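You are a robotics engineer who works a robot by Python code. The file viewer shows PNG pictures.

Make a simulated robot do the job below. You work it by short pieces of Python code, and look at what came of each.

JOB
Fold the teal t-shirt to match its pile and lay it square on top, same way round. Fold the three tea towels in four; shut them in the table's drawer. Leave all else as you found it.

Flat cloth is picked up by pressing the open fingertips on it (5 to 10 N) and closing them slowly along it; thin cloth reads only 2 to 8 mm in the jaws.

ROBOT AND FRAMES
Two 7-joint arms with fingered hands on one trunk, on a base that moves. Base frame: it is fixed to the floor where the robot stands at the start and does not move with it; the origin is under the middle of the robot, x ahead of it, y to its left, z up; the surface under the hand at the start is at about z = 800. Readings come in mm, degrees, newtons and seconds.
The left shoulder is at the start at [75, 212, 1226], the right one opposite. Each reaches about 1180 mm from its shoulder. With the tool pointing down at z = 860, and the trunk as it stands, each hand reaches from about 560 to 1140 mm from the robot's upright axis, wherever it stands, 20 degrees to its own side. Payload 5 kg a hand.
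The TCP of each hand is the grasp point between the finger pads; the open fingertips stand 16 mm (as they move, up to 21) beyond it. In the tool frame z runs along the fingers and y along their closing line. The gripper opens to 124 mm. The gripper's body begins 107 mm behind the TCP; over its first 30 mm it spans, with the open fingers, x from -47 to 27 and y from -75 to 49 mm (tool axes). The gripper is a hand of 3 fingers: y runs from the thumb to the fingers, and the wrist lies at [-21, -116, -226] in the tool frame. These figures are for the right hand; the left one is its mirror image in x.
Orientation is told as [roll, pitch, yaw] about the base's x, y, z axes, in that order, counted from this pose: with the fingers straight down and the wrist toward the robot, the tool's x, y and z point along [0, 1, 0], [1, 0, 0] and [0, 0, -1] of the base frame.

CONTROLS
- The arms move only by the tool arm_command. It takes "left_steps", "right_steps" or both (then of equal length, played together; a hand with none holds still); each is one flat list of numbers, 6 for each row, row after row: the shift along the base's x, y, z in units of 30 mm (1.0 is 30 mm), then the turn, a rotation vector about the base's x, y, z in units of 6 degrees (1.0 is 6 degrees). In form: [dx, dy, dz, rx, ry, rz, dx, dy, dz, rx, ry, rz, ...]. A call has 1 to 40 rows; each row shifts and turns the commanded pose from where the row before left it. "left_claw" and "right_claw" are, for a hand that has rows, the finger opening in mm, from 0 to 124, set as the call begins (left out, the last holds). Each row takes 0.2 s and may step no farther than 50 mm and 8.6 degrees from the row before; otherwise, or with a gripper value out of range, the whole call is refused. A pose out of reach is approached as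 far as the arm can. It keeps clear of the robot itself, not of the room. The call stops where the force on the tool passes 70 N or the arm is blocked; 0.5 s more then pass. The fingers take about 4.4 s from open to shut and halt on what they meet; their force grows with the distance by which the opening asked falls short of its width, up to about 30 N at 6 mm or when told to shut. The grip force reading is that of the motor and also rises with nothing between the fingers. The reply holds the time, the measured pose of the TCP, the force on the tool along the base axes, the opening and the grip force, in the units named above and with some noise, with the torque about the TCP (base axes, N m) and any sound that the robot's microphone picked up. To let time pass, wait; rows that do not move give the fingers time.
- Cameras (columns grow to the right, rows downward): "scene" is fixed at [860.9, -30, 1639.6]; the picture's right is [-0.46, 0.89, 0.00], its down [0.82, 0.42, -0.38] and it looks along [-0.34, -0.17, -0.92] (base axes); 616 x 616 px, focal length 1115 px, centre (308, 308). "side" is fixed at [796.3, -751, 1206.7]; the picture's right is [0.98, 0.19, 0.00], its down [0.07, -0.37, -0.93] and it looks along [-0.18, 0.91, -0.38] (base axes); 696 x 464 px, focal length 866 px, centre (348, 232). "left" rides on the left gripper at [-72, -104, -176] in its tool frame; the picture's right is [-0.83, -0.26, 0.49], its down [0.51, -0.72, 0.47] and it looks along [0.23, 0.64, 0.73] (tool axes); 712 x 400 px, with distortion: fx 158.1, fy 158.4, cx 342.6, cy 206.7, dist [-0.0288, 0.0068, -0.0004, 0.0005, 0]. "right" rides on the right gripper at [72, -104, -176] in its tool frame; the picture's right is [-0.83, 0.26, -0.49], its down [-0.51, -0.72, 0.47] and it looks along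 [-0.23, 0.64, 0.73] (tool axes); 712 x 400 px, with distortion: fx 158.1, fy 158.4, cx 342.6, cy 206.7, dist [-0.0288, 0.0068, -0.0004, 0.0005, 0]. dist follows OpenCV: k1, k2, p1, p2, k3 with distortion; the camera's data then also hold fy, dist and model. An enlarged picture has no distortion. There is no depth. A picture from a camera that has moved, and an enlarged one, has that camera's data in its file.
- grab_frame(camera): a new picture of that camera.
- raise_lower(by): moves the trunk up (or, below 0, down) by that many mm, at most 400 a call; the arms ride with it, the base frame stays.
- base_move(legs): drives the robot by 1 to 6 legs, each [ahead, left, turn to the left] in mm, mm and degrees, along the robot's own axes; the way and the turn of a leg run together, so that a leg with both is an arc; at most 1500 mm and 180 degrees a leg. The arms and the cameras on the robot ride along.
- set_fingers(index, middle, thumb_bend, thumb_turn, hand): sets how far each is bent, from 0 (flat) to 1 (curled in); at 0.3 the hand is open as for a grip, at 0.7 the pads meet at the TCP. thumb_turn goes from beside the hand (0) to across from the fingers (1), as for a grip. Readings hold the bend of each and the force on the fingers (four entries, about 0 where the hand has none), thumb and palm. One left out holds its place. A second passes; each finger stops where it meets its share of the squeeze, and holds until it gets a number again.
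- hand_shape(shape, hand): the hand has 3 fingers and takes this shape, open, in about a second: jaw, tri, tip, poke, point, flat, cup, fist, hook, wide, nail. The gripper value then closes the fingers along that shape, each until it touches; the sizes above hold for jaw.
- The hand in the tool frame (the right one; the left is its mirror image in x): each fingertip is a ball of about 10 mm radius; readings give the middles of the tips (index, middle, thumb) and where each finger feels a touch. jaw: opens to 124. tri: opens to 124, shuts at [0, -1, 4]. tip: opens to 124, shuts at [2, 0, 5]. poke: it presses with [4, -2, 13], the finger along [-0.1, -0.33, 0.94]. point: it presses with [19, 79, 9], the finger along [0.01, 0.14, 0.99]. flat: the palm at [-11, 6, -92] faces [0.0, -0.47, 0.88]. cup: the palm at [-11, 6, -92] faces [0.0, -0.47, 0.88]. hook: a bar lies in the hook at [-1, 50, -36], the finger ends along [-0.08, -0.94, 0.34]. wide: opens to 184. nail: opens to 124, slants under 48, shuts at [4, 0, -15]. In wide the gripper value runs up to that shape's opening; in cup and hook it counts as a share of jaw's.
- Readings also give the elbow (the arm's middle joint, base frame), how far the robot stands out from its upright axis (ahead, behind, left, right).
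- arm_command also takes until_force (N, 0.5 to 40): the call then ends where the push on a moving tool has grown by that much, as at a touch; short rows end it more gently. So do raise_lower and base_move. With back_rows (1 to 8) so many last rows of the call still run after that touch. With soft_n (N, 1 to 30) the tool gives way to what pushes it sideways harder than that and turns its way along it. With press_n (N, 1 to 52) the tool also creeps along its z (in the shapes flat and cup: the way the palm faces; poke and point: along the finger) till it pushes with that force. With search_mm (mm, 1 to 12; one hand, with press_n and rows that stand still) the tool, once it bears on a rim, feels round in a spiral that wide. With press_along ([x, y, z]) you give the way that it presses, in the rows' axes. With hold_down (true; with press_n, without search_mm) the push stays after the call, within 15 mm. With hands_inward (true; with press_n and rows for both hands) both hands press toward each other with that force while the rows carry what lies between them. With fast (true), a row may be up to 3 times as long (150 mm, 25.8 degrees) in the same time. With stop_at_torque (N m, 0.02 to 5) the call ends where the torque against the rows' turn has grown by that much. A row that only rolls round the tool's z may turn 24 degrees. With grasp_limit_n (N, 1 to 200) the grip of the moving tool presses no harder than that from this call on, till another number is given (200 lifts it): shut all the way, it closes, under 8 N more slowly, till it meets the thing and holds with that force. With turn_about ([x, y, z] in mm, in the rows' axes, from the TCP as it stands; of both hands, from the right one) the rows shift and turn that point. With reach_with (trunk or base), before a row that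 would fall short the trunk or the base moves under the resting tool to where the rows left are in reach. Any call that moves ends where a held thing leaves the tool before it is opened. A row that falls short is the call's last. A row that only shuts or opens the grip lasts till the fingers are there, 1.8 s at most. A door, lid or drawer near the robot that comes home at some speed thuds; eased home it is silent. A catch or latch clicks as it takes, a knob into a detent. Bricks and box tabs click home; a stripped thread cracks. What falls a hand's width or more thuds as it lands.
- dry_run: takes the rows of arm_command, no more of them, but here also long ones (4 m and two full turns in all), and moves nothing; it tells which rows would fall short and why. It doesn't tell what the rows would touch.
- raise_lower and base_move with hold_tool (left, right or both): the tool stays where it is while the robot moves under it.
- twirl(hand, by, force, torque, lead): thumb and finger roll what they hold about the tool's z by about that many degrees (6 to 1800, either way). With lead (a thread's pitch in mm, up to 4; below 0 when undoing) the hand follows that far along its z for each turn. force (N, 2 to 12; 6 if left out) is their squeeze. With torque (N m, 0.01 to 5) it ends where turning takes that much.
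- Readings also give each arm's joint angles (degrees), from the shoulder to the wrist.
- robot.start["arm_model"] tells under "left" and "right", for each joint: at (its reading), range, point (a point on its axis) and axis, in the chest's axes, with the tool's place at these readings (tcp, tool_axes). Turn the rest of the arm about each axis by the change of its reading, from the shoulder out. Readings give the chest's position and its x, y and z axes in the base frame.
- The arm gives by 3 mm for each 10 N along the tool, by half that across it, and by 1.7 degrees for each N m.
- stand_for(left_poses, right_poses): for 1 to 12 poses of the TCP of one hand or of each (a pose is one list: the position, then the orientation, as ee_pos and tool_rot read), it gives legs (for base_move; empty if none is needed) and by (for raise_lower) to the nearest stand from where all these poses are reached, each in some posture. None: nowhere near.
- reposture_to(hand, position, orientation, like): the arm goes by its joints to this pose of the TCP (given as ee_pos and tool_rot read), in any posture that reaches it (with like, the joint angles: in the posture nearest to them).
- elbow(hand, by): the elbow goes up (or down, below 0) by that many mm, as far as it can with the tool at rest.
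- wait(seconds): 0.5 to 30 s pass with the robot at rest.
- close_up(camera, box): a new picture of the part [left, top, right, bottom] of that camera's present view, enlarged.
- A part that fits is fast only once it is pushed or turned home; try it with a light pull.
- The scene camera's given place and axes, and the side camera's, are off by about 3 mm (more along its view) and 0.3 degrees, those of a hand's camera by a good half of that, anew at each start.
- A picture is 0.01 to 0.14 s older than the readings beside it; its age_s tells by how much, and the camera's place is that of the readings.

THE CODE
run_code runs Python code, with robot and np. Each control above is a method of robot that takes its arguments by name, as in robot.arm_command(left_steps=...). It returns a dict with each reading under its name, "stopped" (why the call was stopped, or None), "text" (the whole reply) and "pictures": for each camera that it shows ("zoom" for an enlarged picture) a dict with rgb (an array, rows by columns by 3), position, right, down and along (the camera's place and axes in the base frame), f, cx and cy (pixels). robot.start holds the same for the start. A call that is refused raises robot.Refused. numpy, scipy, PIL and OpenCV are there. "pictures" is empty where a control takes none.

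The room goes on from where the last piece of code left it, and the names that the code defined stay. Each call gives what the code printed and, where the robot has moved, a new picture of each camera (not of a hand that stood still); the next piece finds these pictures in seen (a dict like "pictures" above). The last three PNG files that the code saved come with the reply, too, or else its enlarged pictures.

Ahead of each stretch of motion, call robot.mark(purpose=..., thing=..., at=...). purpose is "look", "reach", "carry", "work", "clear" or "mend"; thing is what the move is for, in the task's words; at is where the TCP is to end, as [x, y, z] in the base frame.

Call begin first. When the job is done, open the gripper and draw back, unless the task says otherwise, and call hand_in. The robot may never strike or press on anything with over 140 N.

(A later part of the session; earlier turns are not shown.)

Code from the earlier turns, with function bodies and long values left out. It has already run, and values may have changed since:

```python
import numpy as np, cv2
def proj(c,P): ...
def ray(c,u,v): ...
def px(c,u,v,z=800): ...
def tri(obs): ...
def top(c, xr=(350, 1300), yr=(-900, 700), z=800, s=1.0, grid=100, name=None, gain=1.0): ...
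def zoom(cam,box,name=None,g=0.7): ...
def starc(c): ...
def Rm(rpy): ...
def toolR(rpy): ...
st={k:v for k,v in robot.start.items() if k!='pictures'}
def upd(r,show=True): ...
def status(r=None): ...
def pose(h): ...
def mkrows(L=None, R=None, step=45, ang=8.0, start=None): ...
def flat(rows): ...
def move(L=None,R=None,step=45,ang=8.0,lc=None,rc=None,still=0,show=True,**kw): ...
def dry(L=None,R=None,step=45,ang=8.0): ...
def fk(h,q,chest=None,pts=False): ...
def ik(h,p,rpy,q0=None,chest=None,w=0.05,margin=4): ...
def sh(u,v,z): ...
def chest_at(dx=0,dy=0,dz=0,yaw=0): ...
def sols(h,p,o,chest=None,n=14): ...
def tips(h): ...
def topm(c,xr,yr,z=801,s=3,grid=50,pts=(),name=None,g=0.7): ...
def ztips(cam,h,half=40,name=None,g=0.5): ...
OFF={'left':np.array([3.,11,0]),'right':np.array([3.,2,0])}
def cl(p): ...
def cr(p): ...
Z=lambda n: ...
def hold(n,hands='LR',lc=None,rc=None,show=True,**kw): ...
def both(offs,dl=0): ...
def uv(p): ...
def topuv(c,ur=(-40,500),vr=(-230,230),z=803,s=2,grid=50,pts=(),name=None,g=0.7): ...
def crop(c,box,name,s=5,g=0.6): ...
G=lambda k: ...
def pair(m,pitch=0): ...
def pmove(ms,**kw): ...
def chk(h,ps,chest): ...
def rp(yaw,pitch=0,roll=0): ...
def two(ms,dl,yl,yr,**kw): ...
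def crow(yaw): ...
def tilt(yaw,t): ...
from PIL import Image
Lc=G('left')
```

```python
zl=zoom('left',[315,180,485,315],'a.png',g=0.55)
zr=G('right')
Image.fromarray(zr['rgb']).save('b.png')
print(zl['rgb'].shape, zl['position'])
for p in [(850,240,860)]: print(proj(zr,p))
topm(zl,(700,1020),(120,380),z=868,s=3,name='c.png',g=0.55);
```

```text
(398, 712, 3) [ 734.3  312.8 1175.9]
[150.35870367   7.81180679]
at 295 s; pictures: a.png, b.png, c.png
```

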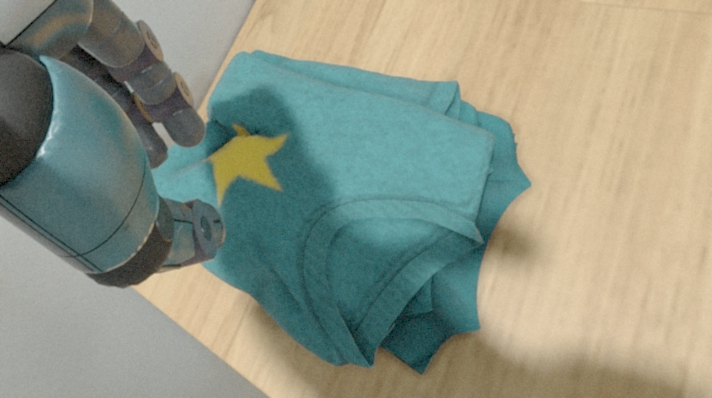

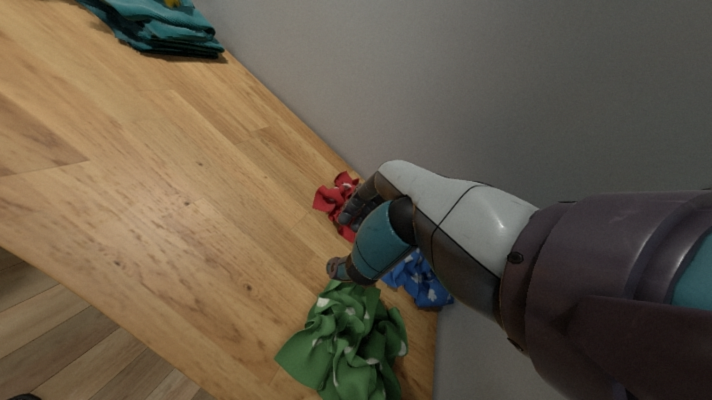

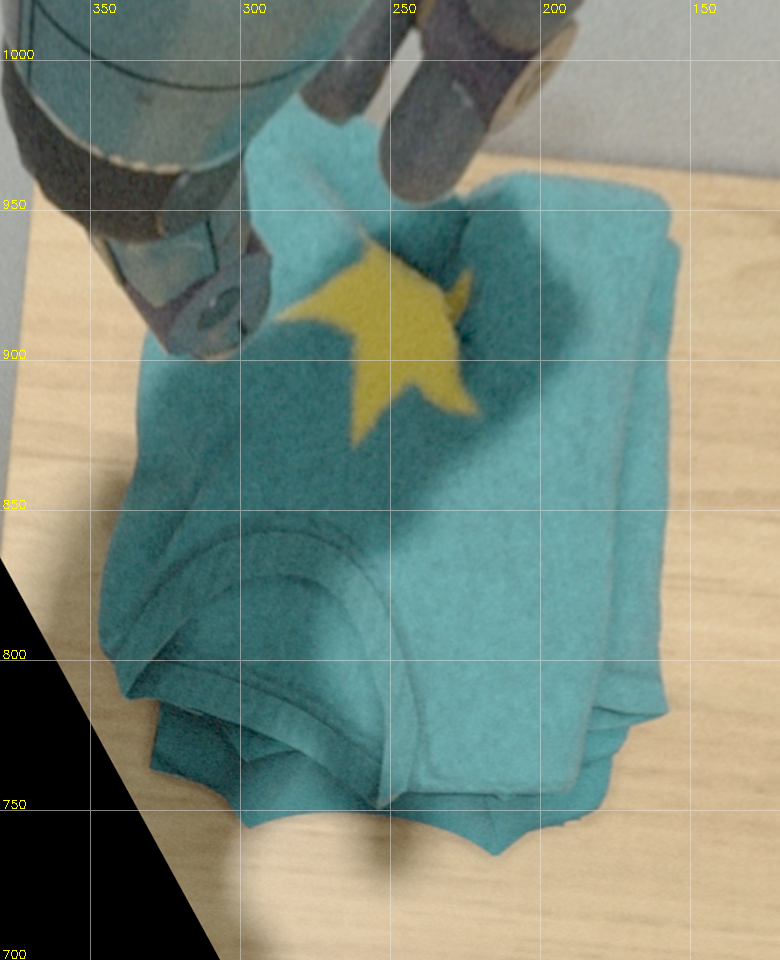

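```python
zs=zoom('side',[420,110,696,294],'b.png',g=0.55)
pts={'top R corner':((492,133),(134,205)),'L collar tip':((372,364),(217,153)),'R collar tip':((483,241),(127,203)),'hem R corner':((457,82),(193,262)),
'bottom R tip':((531,184),(79,322)),'bottom L tip':((479,329),(117,250)),'star tip near':((282,190),(377,145)),'fold R corner':((245,55),(590,215))}
for k,(a,b) in pts.items(): print(k,tri([(zl,*a),(zs,*b)]))
print(OFF)
zs2=zoom('side',[445,150,565,260],'a.png',g=0.5)
```

```text
top R corner (array([757. , 191.7, 874.4]), [0.1, 0.1])
L collar tip (array([790.6, 338.3, 853.7]), [0.8, 0.8])
R collar tip (array([751.1, 250.8, 854.4]), [0.1, 0.1])
hem R corner (array([784.3, 155.4, 862.4]), [1.1, 1.1])
bottom R tip (array([734.6, 197.2, 812.9]), [0.3, 0.3])
bottom L tip (array([745.6, 295. , 813.3]), [0.3, 0.3])
star tip near (array([864.4, 265. , 885.8]), [1.4, 1.4])
fold R corner (array([942.5, 167.6, 886.9]), [8.4, 8.4])
{'left': array([ 3., 11.,  0.]), 'right': array([3., 2., 0.])}
at 295 s; pictures: b.png, a.png
```

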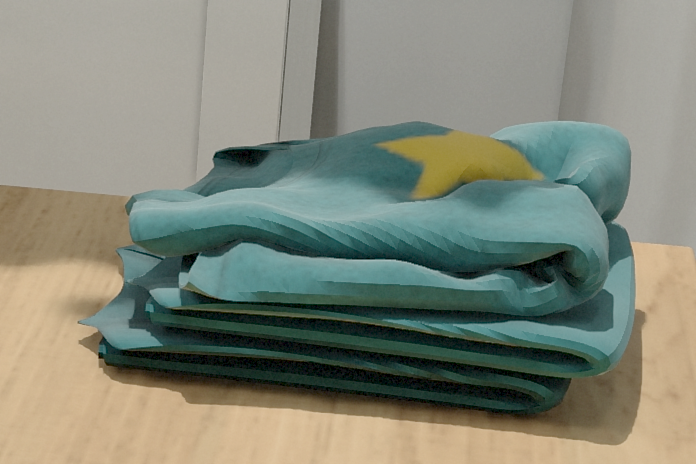

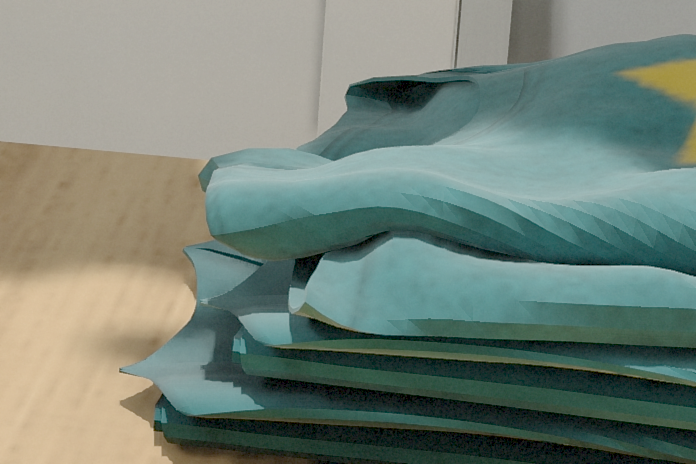

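```python
robot.mark(purpose="reach",thing="teal t-shirt's shoulder, to square it on the pile",at=[769,206,869])
W=[([790,245,965],tilt(-25,-20)),([738,206,902],tilt(-8,-40))]
dry(L=W+[([769,206,869],tilt(-8,-40)),([762,160,880],tilt(5,-40))])
r=move(L=W,lc=36,step=35,ang=7)
print(st['left_elbow'] if 'left_elbow' in st else [k for k in st])
zl=zoom('left',[270,130,510,330],'a.png',g=0.55)
zs=zoom('side',[400,130,600,280],'b.png',g=0.55)
print(tips('left'))
```

```text
12 every row is in reach
left fingertips at the last pose, as now bent (base frame): [[784.0, 154.0, 890.0], [782.0, 177.0, 891.0], [746.0, 159.0, 860.0]]
t 297.5 stopped: None
  L [738.9, 206.3, 901.0] [0.2, -39.8, -8.4] F [0.5, -0.2, 1.1] open 32.7 grip 0.2 ff [0.1, 0.0, 0.1, 0.0, 0.1, 0.1] q [48, 36, -25, 112, 4, -43, 38]
  R [570.2, -479.8, 984.6] [-0.1, -0.1, 9.9] F [0.0, -0.2, 0.3] open 48.3 grip 0.1 ff [0.1, 0.0, 0.0, 0.1, 0.0, 0.0] q [70, 85, -41, 113, 75, -57, 20]
  >> ["left joints allow a turn about the tool's z of: [50.0, -160.0]"]
[151.1, 481.1, 864.9]
[[761.15255265 195.24680867 914.6642183 ]
 [764.92599206 216.93014518 914.45428373]
 [720.48157561 208.93388507 879.90108315]]
at 298 s; pictures: scene, left, side, a.png, b.png
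```

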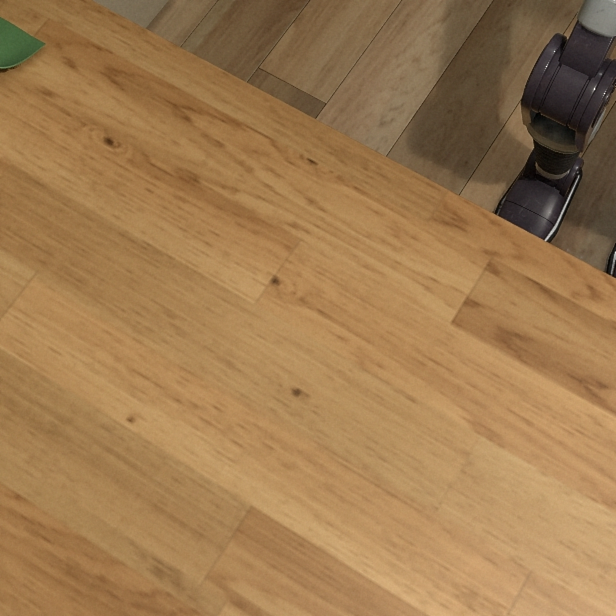

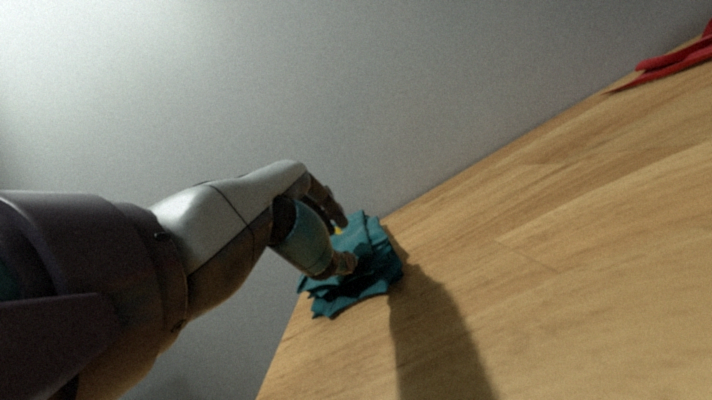

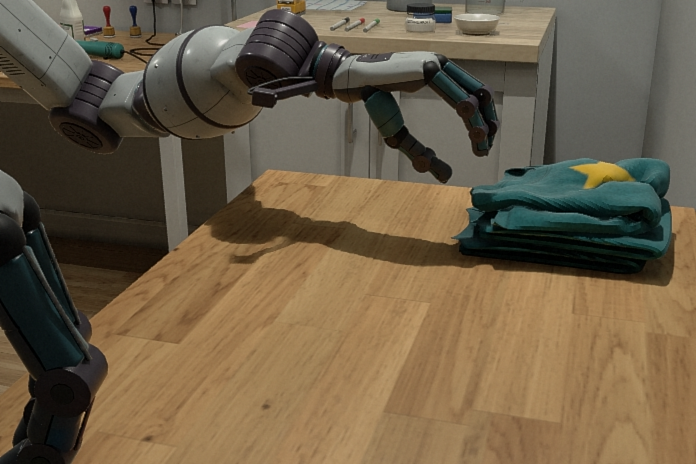

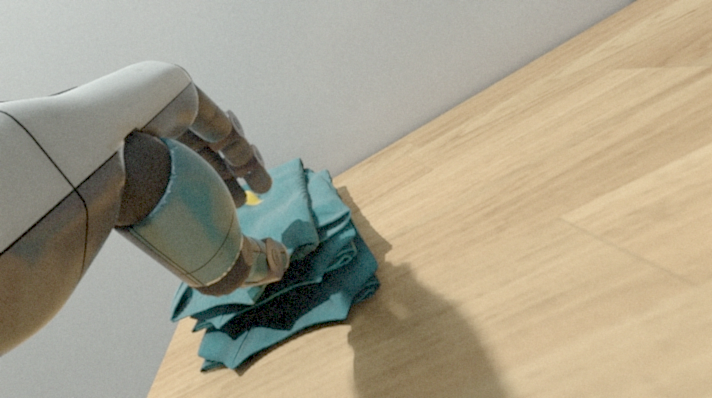

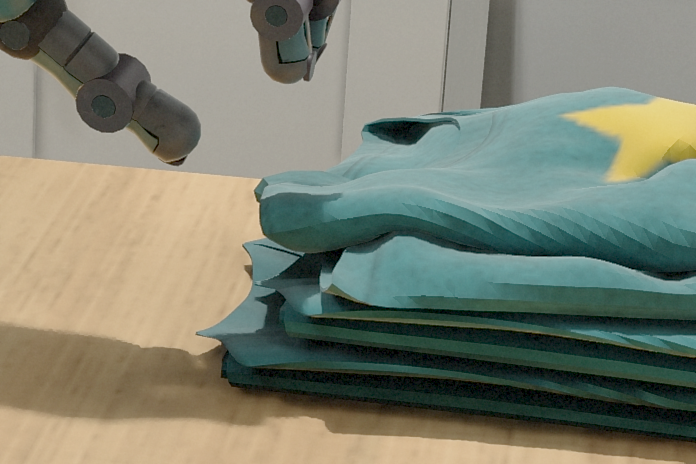

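```python
T=tips('left')
print([proj(zs,t) for t in T], [proj(zl,t) for t in T])
print('thumb tri',tri([(zs,177,136),(zl,272,258)]))
print('corner top',tri([(zs,263,203),(zl,316,241)]))
im=np.clip(255*(zs['rgb']/255.)**0.55,0,255).astype(np.uint8).copy()
off=np.array([177,136])-np.array(proj(zs,T[2]))
for d,c in (([30,0,-32],(255,0,0)),):
    for t in T:
        u=np.array(proj(zs,t+np.array(d)))+off
        cv2.circle(im,(int(u[0]),int(u[1])),29,c,1)
Image.fromarray(im).save('b.png')
zl2=zoom('left',[320,205,420,305],'a.png',g=0.5)
```

```text
[array([283.75721176,  82.91830286]), array([297.18485615,  66.91457577]), array([171.60573947, 154.43850921])] [array([263.26408579, 182.68035454]), array([239.85771355, 196.45345435]), array([275.82907902, 254.86193594])]
thumb tri (array([720.7, 213. , 882.8]), [3.3, 3.3])
corner top (array([753.6, 187.7, 863.8]), [6.9, 6.9])
at 298 s; pictures: b.png, a.png
```

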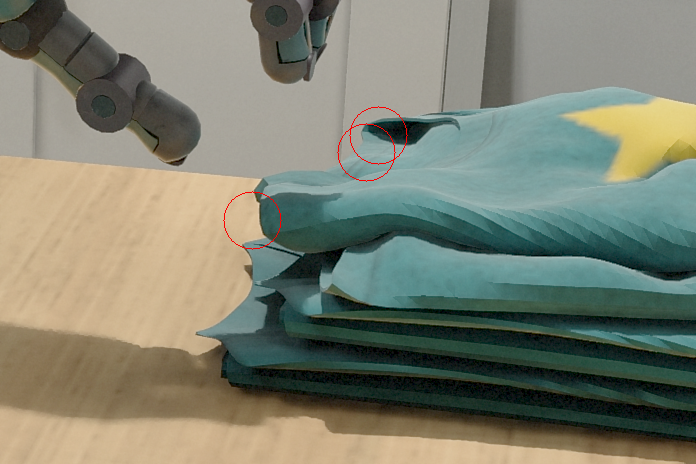

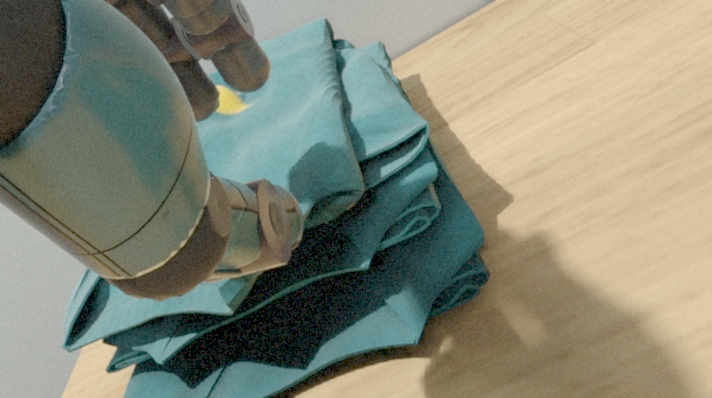

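```python
r=move(L=[([754,206,870],tilt(-8,-40)),([770,206,866],tilt(-8,-40))],step=15,show=False)
hold(8,'L',lc=0)
zs=zoom('side',[400,130,600,280],'b.png',g=0.55)
zl2=zoom('left',[290,170,450,330],'a.png',g=0.5)
```

```text
>> ["left joints allow a turn about the tool's z of: [50.0, -190.0]"]
t 302.6 stopped: None
  L [769.5, 205.4, 866.4] [-0.3, -40.1, -7.7] F [0.4, -0.4, 1.2] open 0.0 grip 30.0 ff [0.0, 0.1, 0.1, 0.0, 0.1, 0.0] q [49, 33, -25, 105, 2, -38, 37]
  R [569.9, -480.1, 984.6] [-0.1, -0.1, 9.8] F [0.1, -0.2, 0.3] open 48.3 grip 0.0 ff [0.0, 0.0, 0.1, 0.0, 0.0, 0.0] q [70, 85, -41, 113, 75, -57, 20]
at 303 s; pictures: scene, left, side, b.png, a.png
```

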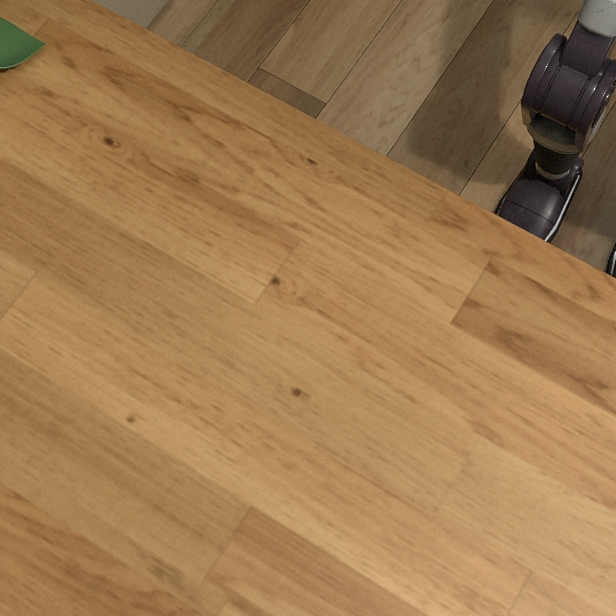

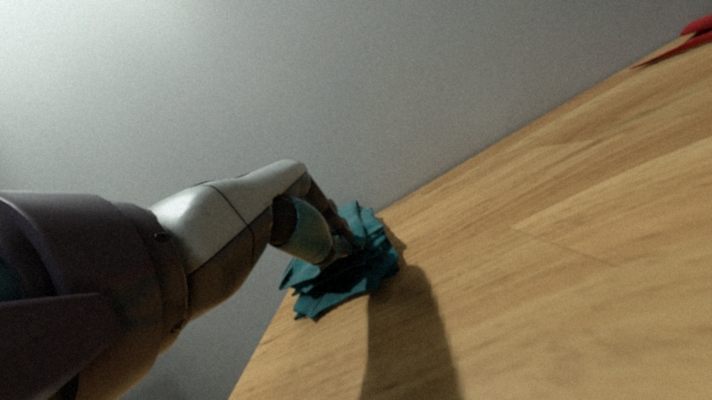

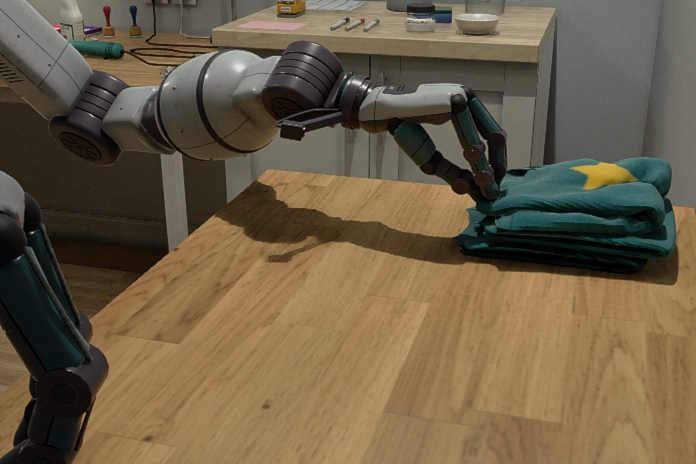

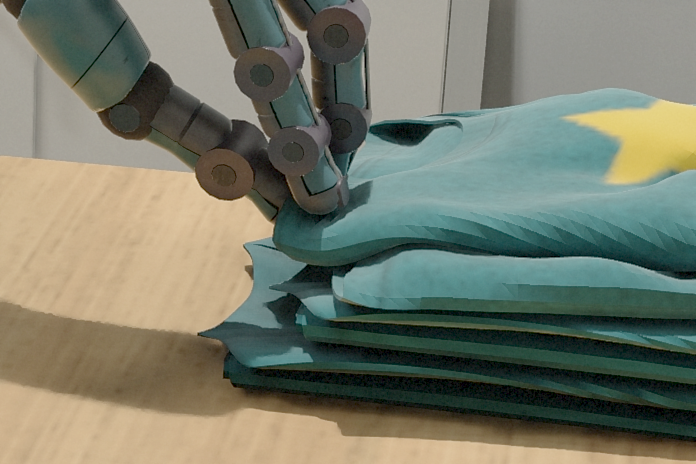

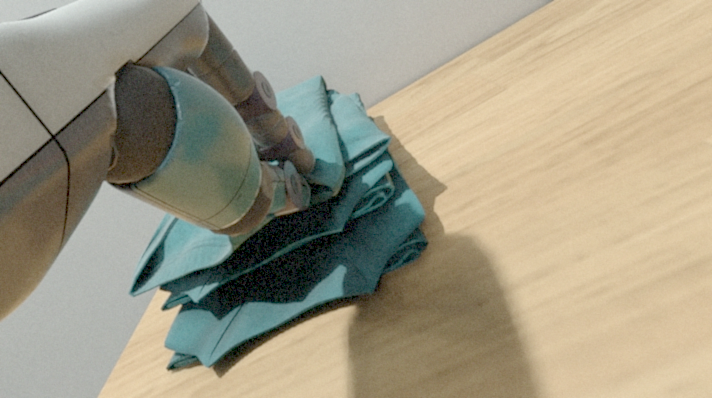

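```python
robot.mark(purpose="work",thing="teal t-shirt, squaring it on the pile",at=[755,163,876])
r=move(L=[([766,200,882],tilt(-6,-40)),([754,163,882],tilt(6,-40))],step=10,ang=3)
zs=zoom('side',[420,110,696,294],'b.png',g=0.55)
zl2=zoom('left',[260,170,450,340],'a.png',g=0.5)
```

```text
t 304.3 stopped: None
  L [754.3, 162.9, 881.9] [0.2, -39.9, 5.9] F [0.7, 0.5, 1.2] open 0.0 grip 30.2 ff [0.1, 0.0, 0.0, 0.1, 0.1, 0.0] q [47, 20, -24, 109, -19, -55, 42]
  R [570.4, -480.6, 984.5] [-0.1, -0.1, 9.8] F [0.3, -0.4, 0.4] open 48.3 grip 0.1 ff [0.0, 0.0, 0.0, 0.0, 0.1, 0.0] q [70, 85, -42, 113, 75, -57, 20]
  >> ["left joints allow a turn about the tool's z of: [290.0, -160.0]"]
at 305 s; pictures: scene, left, side, b.png, a.png
```

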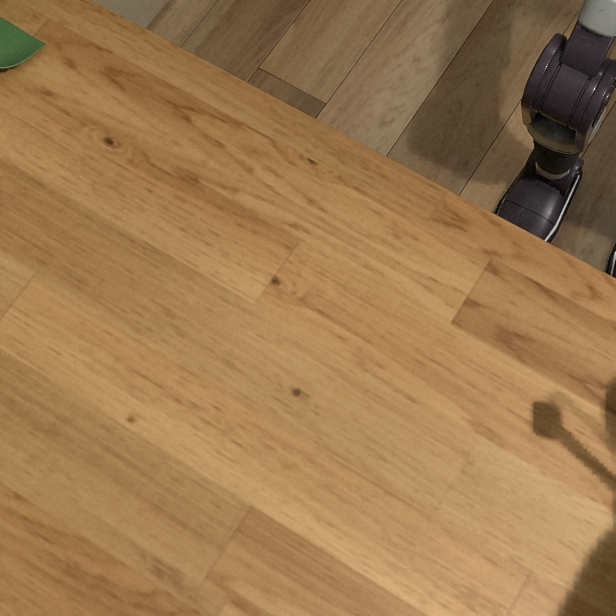

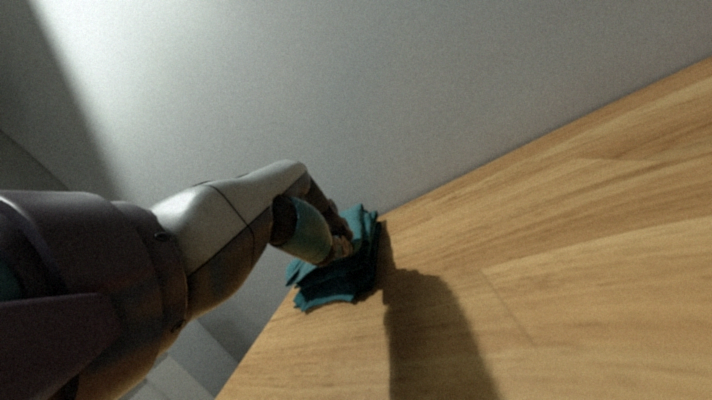

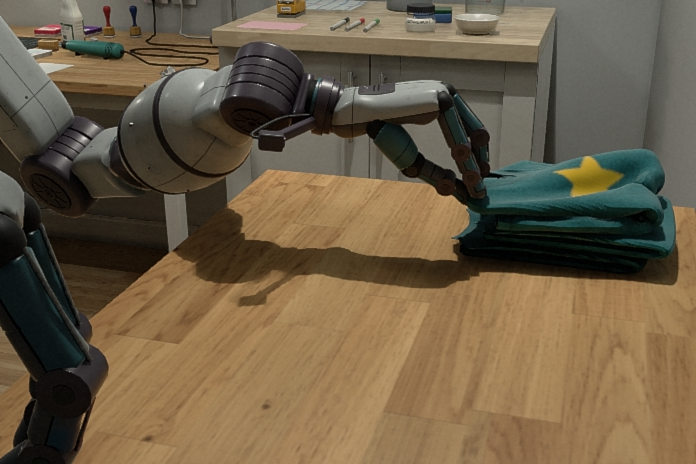

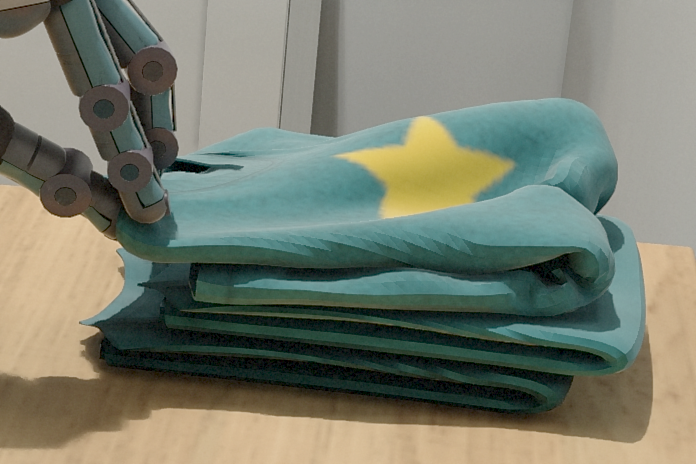

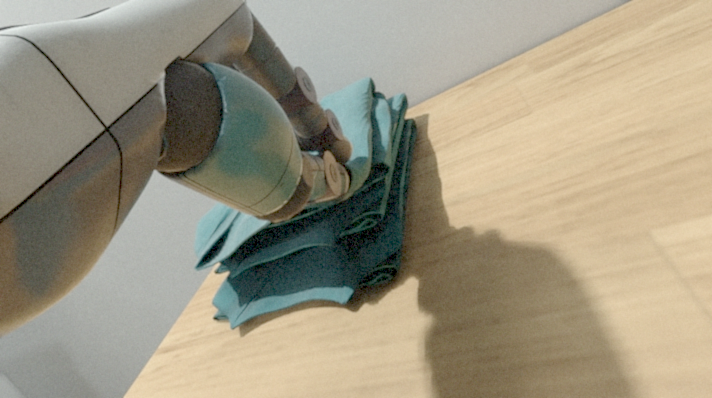

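```python
print('L tip',tri([(zl2,196,268),(zs,166,163)]))
print('bottom R tip',tri([(zl2,347,303),(zs,80,322)]))
print('bottom L tip',tri([(zl2,233,328),(zs,117,250)]))
print('R corner',tri([(zl2,358,192),(zs,120,238)]))
print('hem R corner',tri([(zl2,387,170),(zs,193,290)]))
print('fold R top',tri([(zl2,372,80),(zs,560,190)]))
for k,p in {'star near tip':(337,156),'star L':(423,116),'star far L':(516,162),'far-left corner':(570,100)}.items():
    print(k,[px(zs,*p,z) for z in (875,890,905)])
```

```text
L tip (array([766.2, 313. , 851.6]), [3.4, 3.4])
bottom R tip (array([733.1, 195. , 810.1]), [3.9, 3.9])
bottom L tip (array([744.2, 294. , 810.1]), [3.5, 3.5])
R corner (array([751. , 157.7, 864.2]), [6.4, 6.4])
hem R corner (array([785.2, 146.7, 849.3]), [3.5, 3.5])
fold R top (array([933.3, 160. , 887.7]), [16.0, 16.0])
star near tip [array([848.6, 279.7, 875. ]), array([846.2, 233.1, 890. ]), array([843.8, 186.5, 905. ])]
star L [array([893. , 354.3, 875. ]), array([888.6, 304.3, 890. ]), array([884.3, 254.3, 905. ])]
star far L [array([932.3, 286.9, 875. ]), array([926.2, 239.9, 890. ]), array([920., 193., 905.])]
far-left corner [array([969.8, 397.9, 875. ]), array([962. , 345.9, 890. ]), array([954.1, 294. , 905. ])]
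at 305 s; pictures: none, as the robot has not moved
```

```python
r=move(L=[([754,165,872],tilt(6,-40))],step=10,show=False)
robot.mark(purpose="clear",thing="teal t-shirt",at=[860,290,1000])
hold(4,'L',lc=26,show=False)
r=move(L=[([728,165,885],tilt(4,-40)),([750,210,960],tilt(-20,-22)),([860,320,1010],tilt(-60,0))],step=35,ang=8)
zs=zoom('side',[420,110,696,294],'b.png',g=0.55)
zl=zoom('left',[315,150,505,310],'a.png',g=0.55)
topm(zl,(700,1020),(120,380),z=868,s=3,name='c.png',g=0.55);
```

```text
>> ["left joints allow a turn about the tool's z of: [290.0, -170.0]"]
t 313.4 stopped: None
  L [859.2, 319.7, 1009.0] [-0.2, 0.0, -60.0] F [-0.1, -0.3, 0.5] open 26.5 grip 0.0 ff [0.0, 0.1, 0.1, 0.1, 0.0, 0.1] q [100, 31, -38, 50, 79, -86, -51]
  R [570.2, -480.1, 984.8] [-0.1, -0.1, 9.8] F [0.0, -0.1, 0.5] open 48.3 grip 0.0 ff [0.0, 0.0, 0.0, 0.0, 0.0, 0.0] q [70, 85, -42, 113, 75, -57, 20]
  >> ["left joints allow a turn about the tool's z of: [20.0, -180.0]"]
at 313 s; pictures: scene, left, side, b.png, a.png, c.png
```

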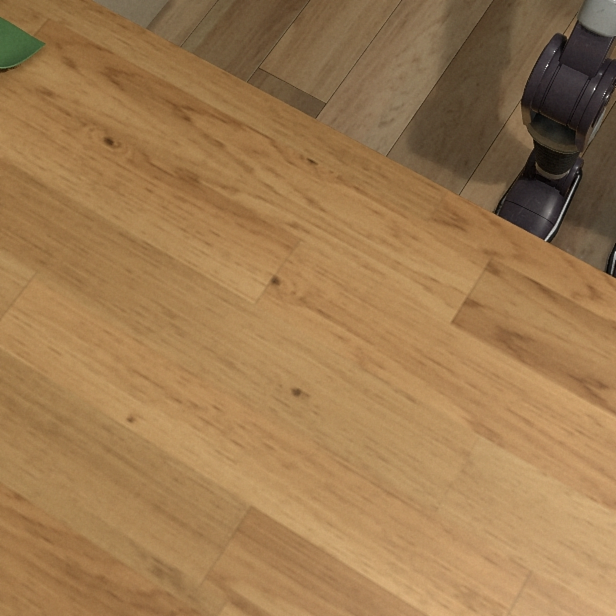

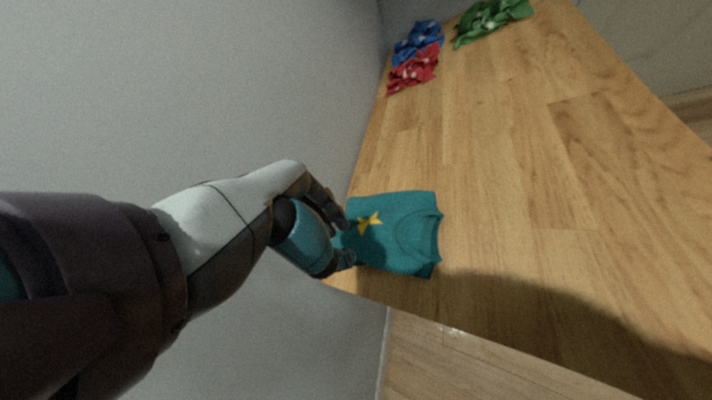

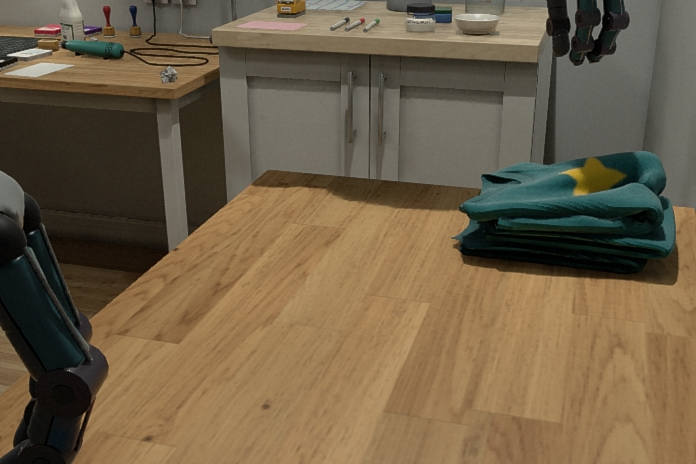

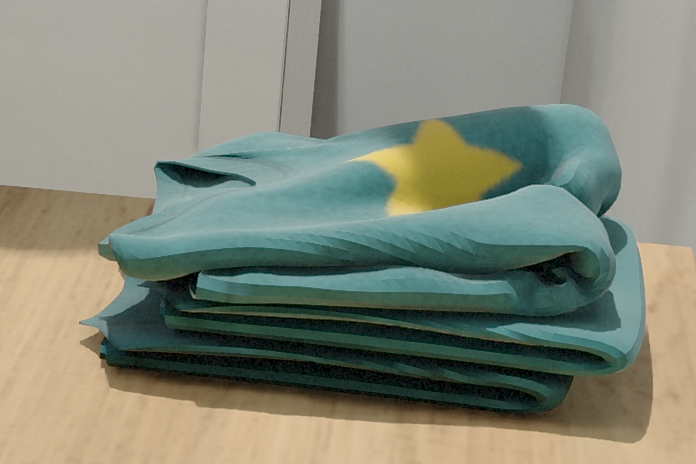

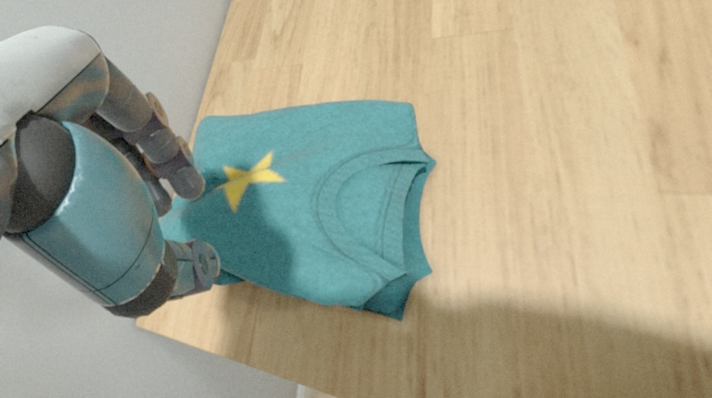

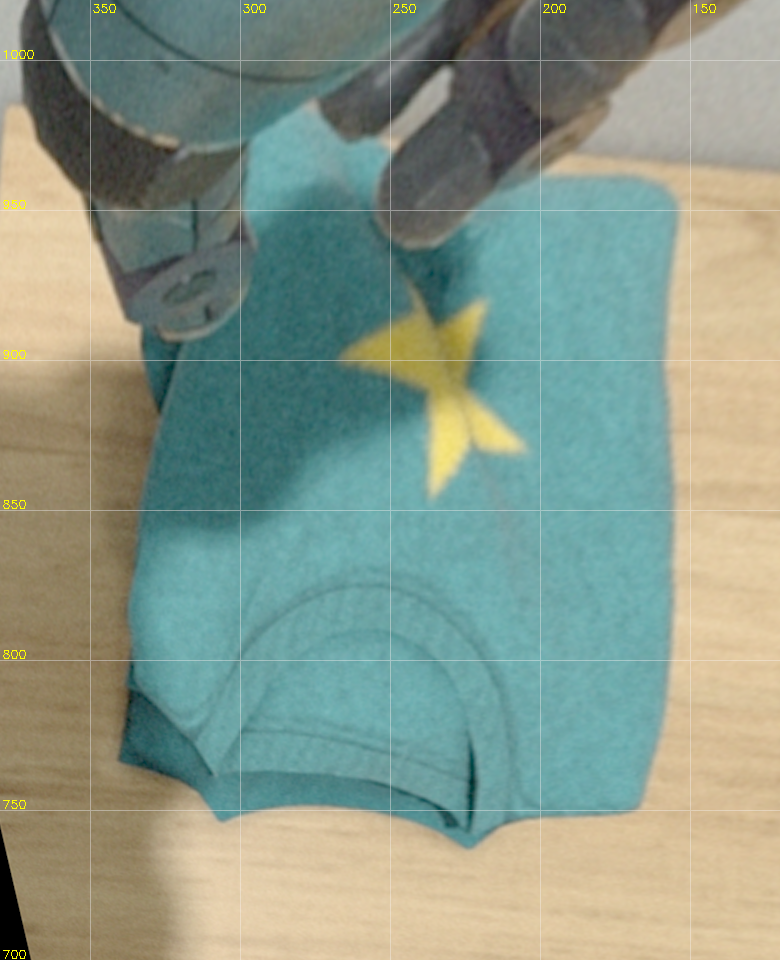

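```python
old=np.array(Image.open('sd.png'))
Sd=G('side'); new=Sd['rgb']
def cr_(im): 
    c=im[190:285,440:690]; c=cv2.resize(c,None,fx=4,fy=4,interpolation=cv2.INTER_CUBIC)
    return np.clip(255*(c/255.)**0.45,0,255).astype(np.uint8)
Image.fromarray(np.vstack([cr_(old),cr_(new)])).save('a.png')
print('L far corner',tri([(zl,166,205),(zs,580,108)]))
print('star L',tri([(zl,234,212),(zs,432,119)]))
print('L tip',tri([(zl,407,272),(zs,156,163)]))
print('R tip',tri([(zl,428,162),(zs,100,245)]))
```

```text
L far corner (array([954.5, 274.4, 905.9]), [2.0, 2.0])
star L (array([888.8, 276.7, 896.2]), [1.9, 1.9])
L tip (array([761.7, 306.2, 857.1]), [0.1, 0.1])
R tip (array([741.6, 213.1, 846. ]), [0.3, 0.3])
at 313 s; pictures: a.png
```

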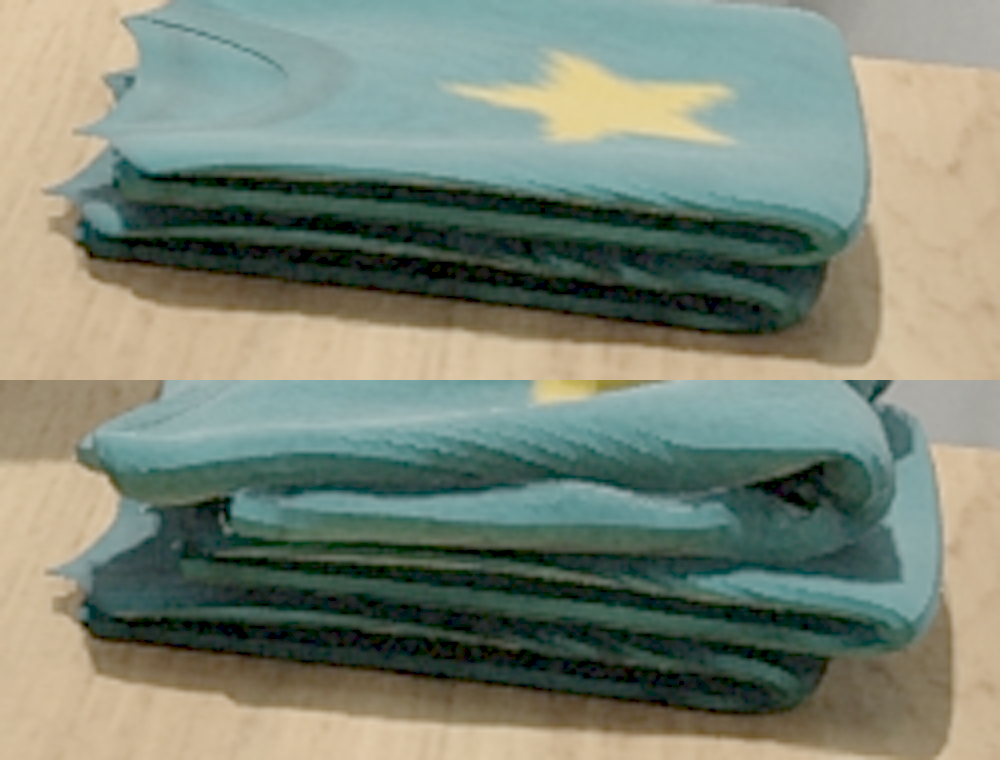

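```python
for yw,pt in ((-80,-10),(-85,-15),(-75,-8)):
    dry(L=[([920,255,950],rp(yw,pt)),([934,243,915],rp(yw,pt)),([934,243,860],rp(yw,pt))])
```

```text
6 left hand would fall short: row 4, 6 (row 4: the arm is stretched; short by 11.0 mm and 0.0 degrees; the last pose is in reach with the trunk moved by -50.0 mm; with reach_with the robot looks for a place from which the rows are in reach)
left fingertips at the last pose, as now bent (base frame): [[931.0, 219.0, 855.0], [953.0, 223.0, 859.0], [931.0, 267.0, 857.0]]
7 left hand would fall short: row 7 (row 7: the arm is stretched; short by 8.0 mm and 0.0 degrees; the last pose is in reach with the trunk moved by -50.0 mm; with reach_with the robot looks for a place from which the rows are in reach)
left fingertips at the last pose, as now bent (base frame): [[929.0, 219.0, 854.0], [952.0, 221.0, 860.0], [933.0, 267.0, 857.0]]
6 left hand would fall short: row 4, 5, 6 (row 4: the arm is stretched; short by 4.0 mm and 0.0 degrees; the last pose is in reach with the trunk moved by -50.0 mm; with reach_with the robot looks for a place from which the rows are in reach)
left fingertips at the last pose, as now bent (base frame): [[933.0, 219.0, 855.0], [955.0, 224.0, 859.0], [928.0, 266.0, 857.0]]
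at 313 s; pictures: scene, side
```

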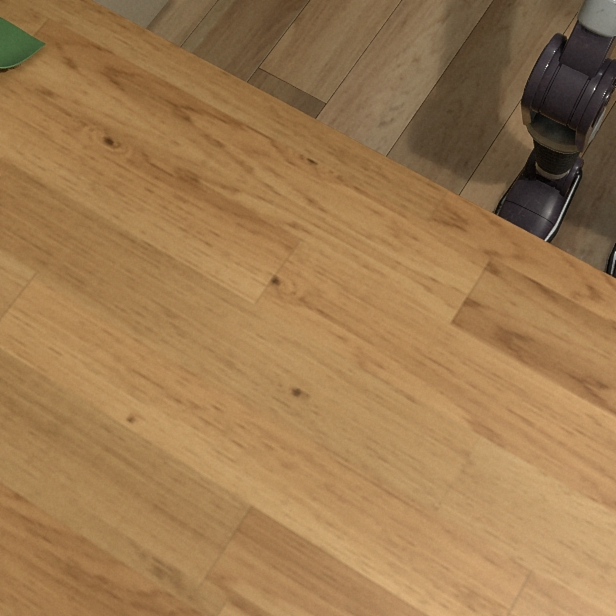

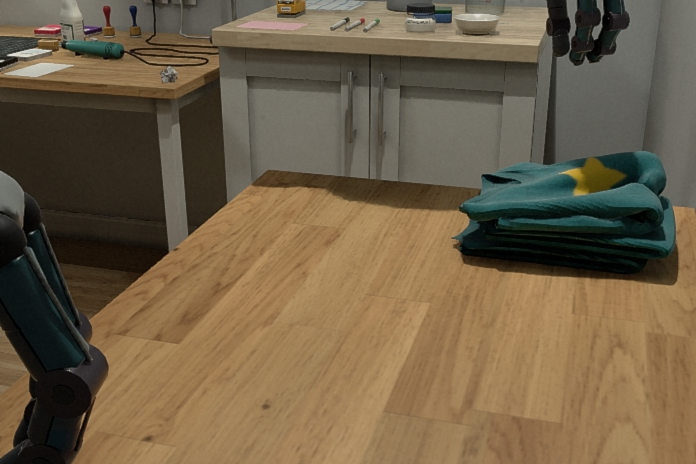

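```python
Rq=rp(-80,-20)
r=dry(L=[([915,262,955],Rq),([930,245,922],Rq),([930,245,858],Rq)])
if 'every row' in r['text']:
    robot.mark(purpose="work",thing="teal t-shirt, patting its fold flat",at=[930,245,862])
    r=move(L=[([915,262,955],Rq),([930,245,922],Rq)],lc=70,step=25,ang=5,show=False)
    r=move(L=[([930,245,856],Rq)],step=12,until_force=7)
    zs=zoom('side',[420,110,696,294],'b.png',g=0.55)
```

```text
7 every row is in reach
left fingertips at the last pose, as now bent (base frame): [[928.0, 221.0, 853.0], [949.0, 225.0, 860.0], [927.0, 269.0, 854.0]]
  >> ["left joints allow a turn about the tool's z of: [20.0, -200.0]"]
t 319.1 stopped: stopped in row 6 (left hand): the force on the tool changed by as much as was asked; the commanded pose now lies on the row's line, as far along as the tool got
  L [930.0, 243.3, 864.1] [19.8, -3.3, -80.5] F [-1.1, -0.3, 4.8] open 72.1 grip 0.0 ff [0.0, 0.1, 0.1, 0.1, 0.1, 0.0] q [94, 21, -36, 37, 78, -70, -89]
  R [569.3, -480.3, 984.9] [-0.1, -0.1, 9.8] F [-0.1, -0.4, 0.4] open 48.3 grip 0.1 ff [0.0, 0.1, 0.0, 0.0, 0.0, 0.1] q [70, 85, -42, 113, 75, -57, 20]
  >> ["left joints allow a turn about the tool's z of: [10.0, -200.0]", "stopped in row 6 (left hand): the force on the tool changed by as much as was asked; the commanded pose now lies on the row's line, as far along as the tool got"]
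at 319 s; pictures: scene, left, side, b.png
```

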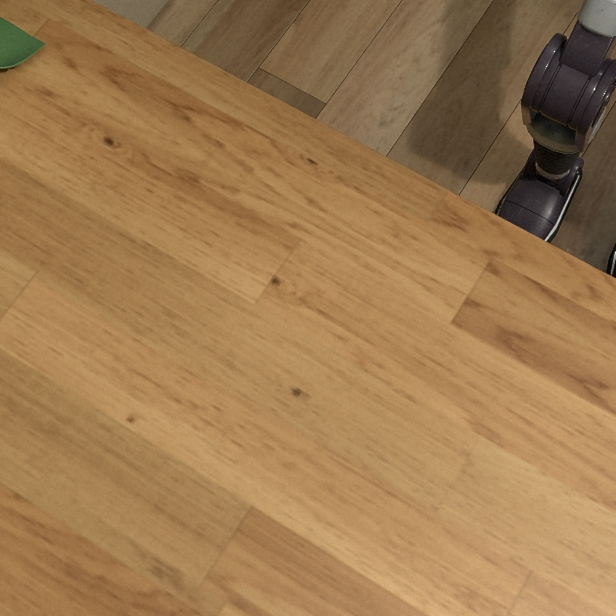

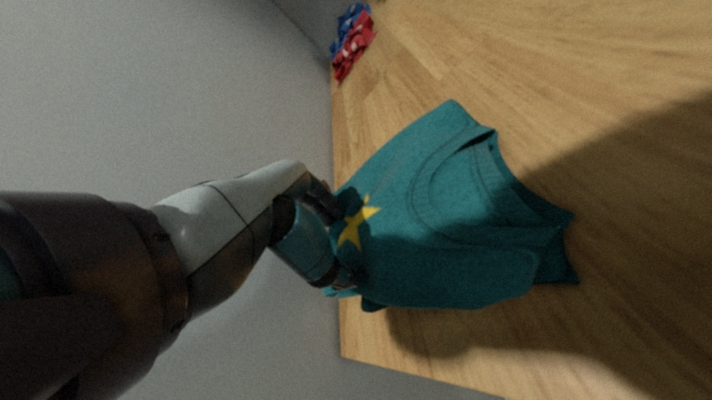

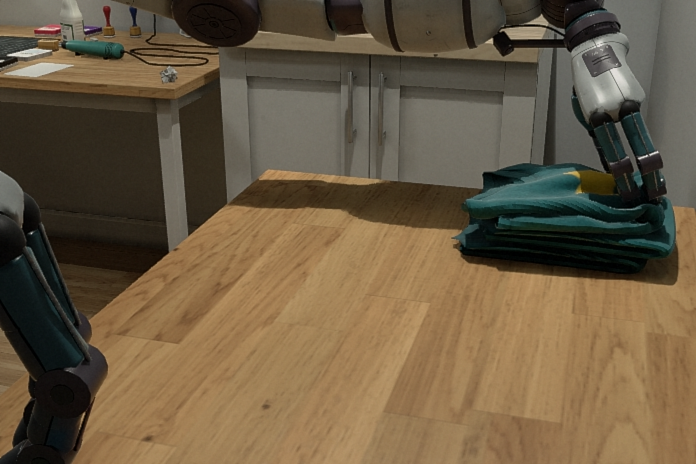

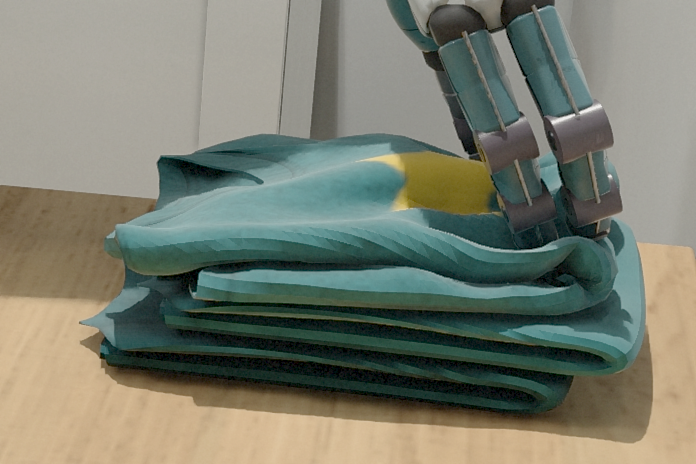

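```python
robot.mark(purpose="clear",thing="teal t-shirt",at=[760,270,1010])
r=move(L=[([925,246,930],Rq),([780,275,1010],rp(-55,-5))],step=35,ang=7)
zs=zoom('side',[420,110,696,294],'b.png',g=0.55)
zl=zoom('left',[290,140,470,300],'a.png',g=0.55)
topm(zl,(700,1020),(120,380),z=868,s=3,name='c.png',g=0.55);
print(r['text'])
```

```text
t 321.0 stopped: None
  L [778.9, 276.7, 1008.0] [4.4, -3.0, -55.3] F [-0.1, -0.2, 0.9] open 68.0 grip 0.1 ff [0.0, 0.1, 0.1, 0.1, 0.0, 0.0] q [85, 39, -33, 81, 75, -81, -33]
  R [569.3, -480.1, 985.1] [-0.1, -0.1, 9.8] F [0.1, -0.2, 0.2] open 48.3 grip 0.0 ff [0.1, 0.1, 0.0, 0.1, 0.0, 0.0] q [70, 85, -42, 113, 75, -57, 20]
  >> ["left joints allow a turn about the tool's z of: [130.0, -200.0]"]
time: 321.0
left_ee_pos: [778.9, 276.7, 1008.0]
left_tool_rot: [4.4, -3.0, -55.3]
left_contact_force: [-0.1, -0.2, 0.9]
left_torque: [0.1, 0.06, 0.0]
left_opening: 68.0
left_finger_force: 0.1
left_shape: jaw
left_bend: [0.48, 0.48, 0.49, 1.0]
left_finger forces: [0.0, 0.1, 0.1, 0.1, 0.0, 0.0]
left_fingertips: [[-8.2, 44.6, 4.7], [14.1, 43.8, 4.6], [0.1, -46.2, 2.7]]
left_joint angles: [85.4, 39.1, -32.6, 81.1, 74.7, -81.1, -32.8]
left_elbow: [323.1, 498.1, 1045.0]
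right_ee_pos: [569.3, -480.1, 985.1]
right_tool_rot: [-0.1, -0.1, 9.8]
right_contact_force: [0.1, -0.2, 0.2]
right_torque: [0.01, 0.05, 0.02]
right_opening: 48.3
right_finger_force: 0.0
right_shape: jaw
right_bend: [0.54, 0.54, 0.55, 1.0]
right_finger forces: [0.1, 0.1, 0.0, 0.1, 0.0, 0.0]
right_fingertips: [[8.4, 34.9, 5.8], [-16.0, 34.5, 4.8], [0.4, -36.2, 3.4]]
right_joint angles: [70.2, 84.9, -41.5, 113.3, 74.7, -56.8, 20.1]
right_elbow: [48.1, -686.0, 1196.1]
left joints allow a turn about the tool's z of: [130.0, -200.0]
trunk travel left (down, up): [-421.0, 142.0]
robot x, y, heading: [-92.3, -1.0, -0.1]
stands out: [940.0, 260.0, 590.0, 770.0]
chest position: [-34.3, 0.2, 1236.5]
chest axes: [[0.8821, -0.0002, -0.4711], [0.0002, 1.0, -0.0001], [0.4711, 0.0, 0.8821]]
at 321 s; pictures: scene, left, side, b.png, a.png, c.png
```

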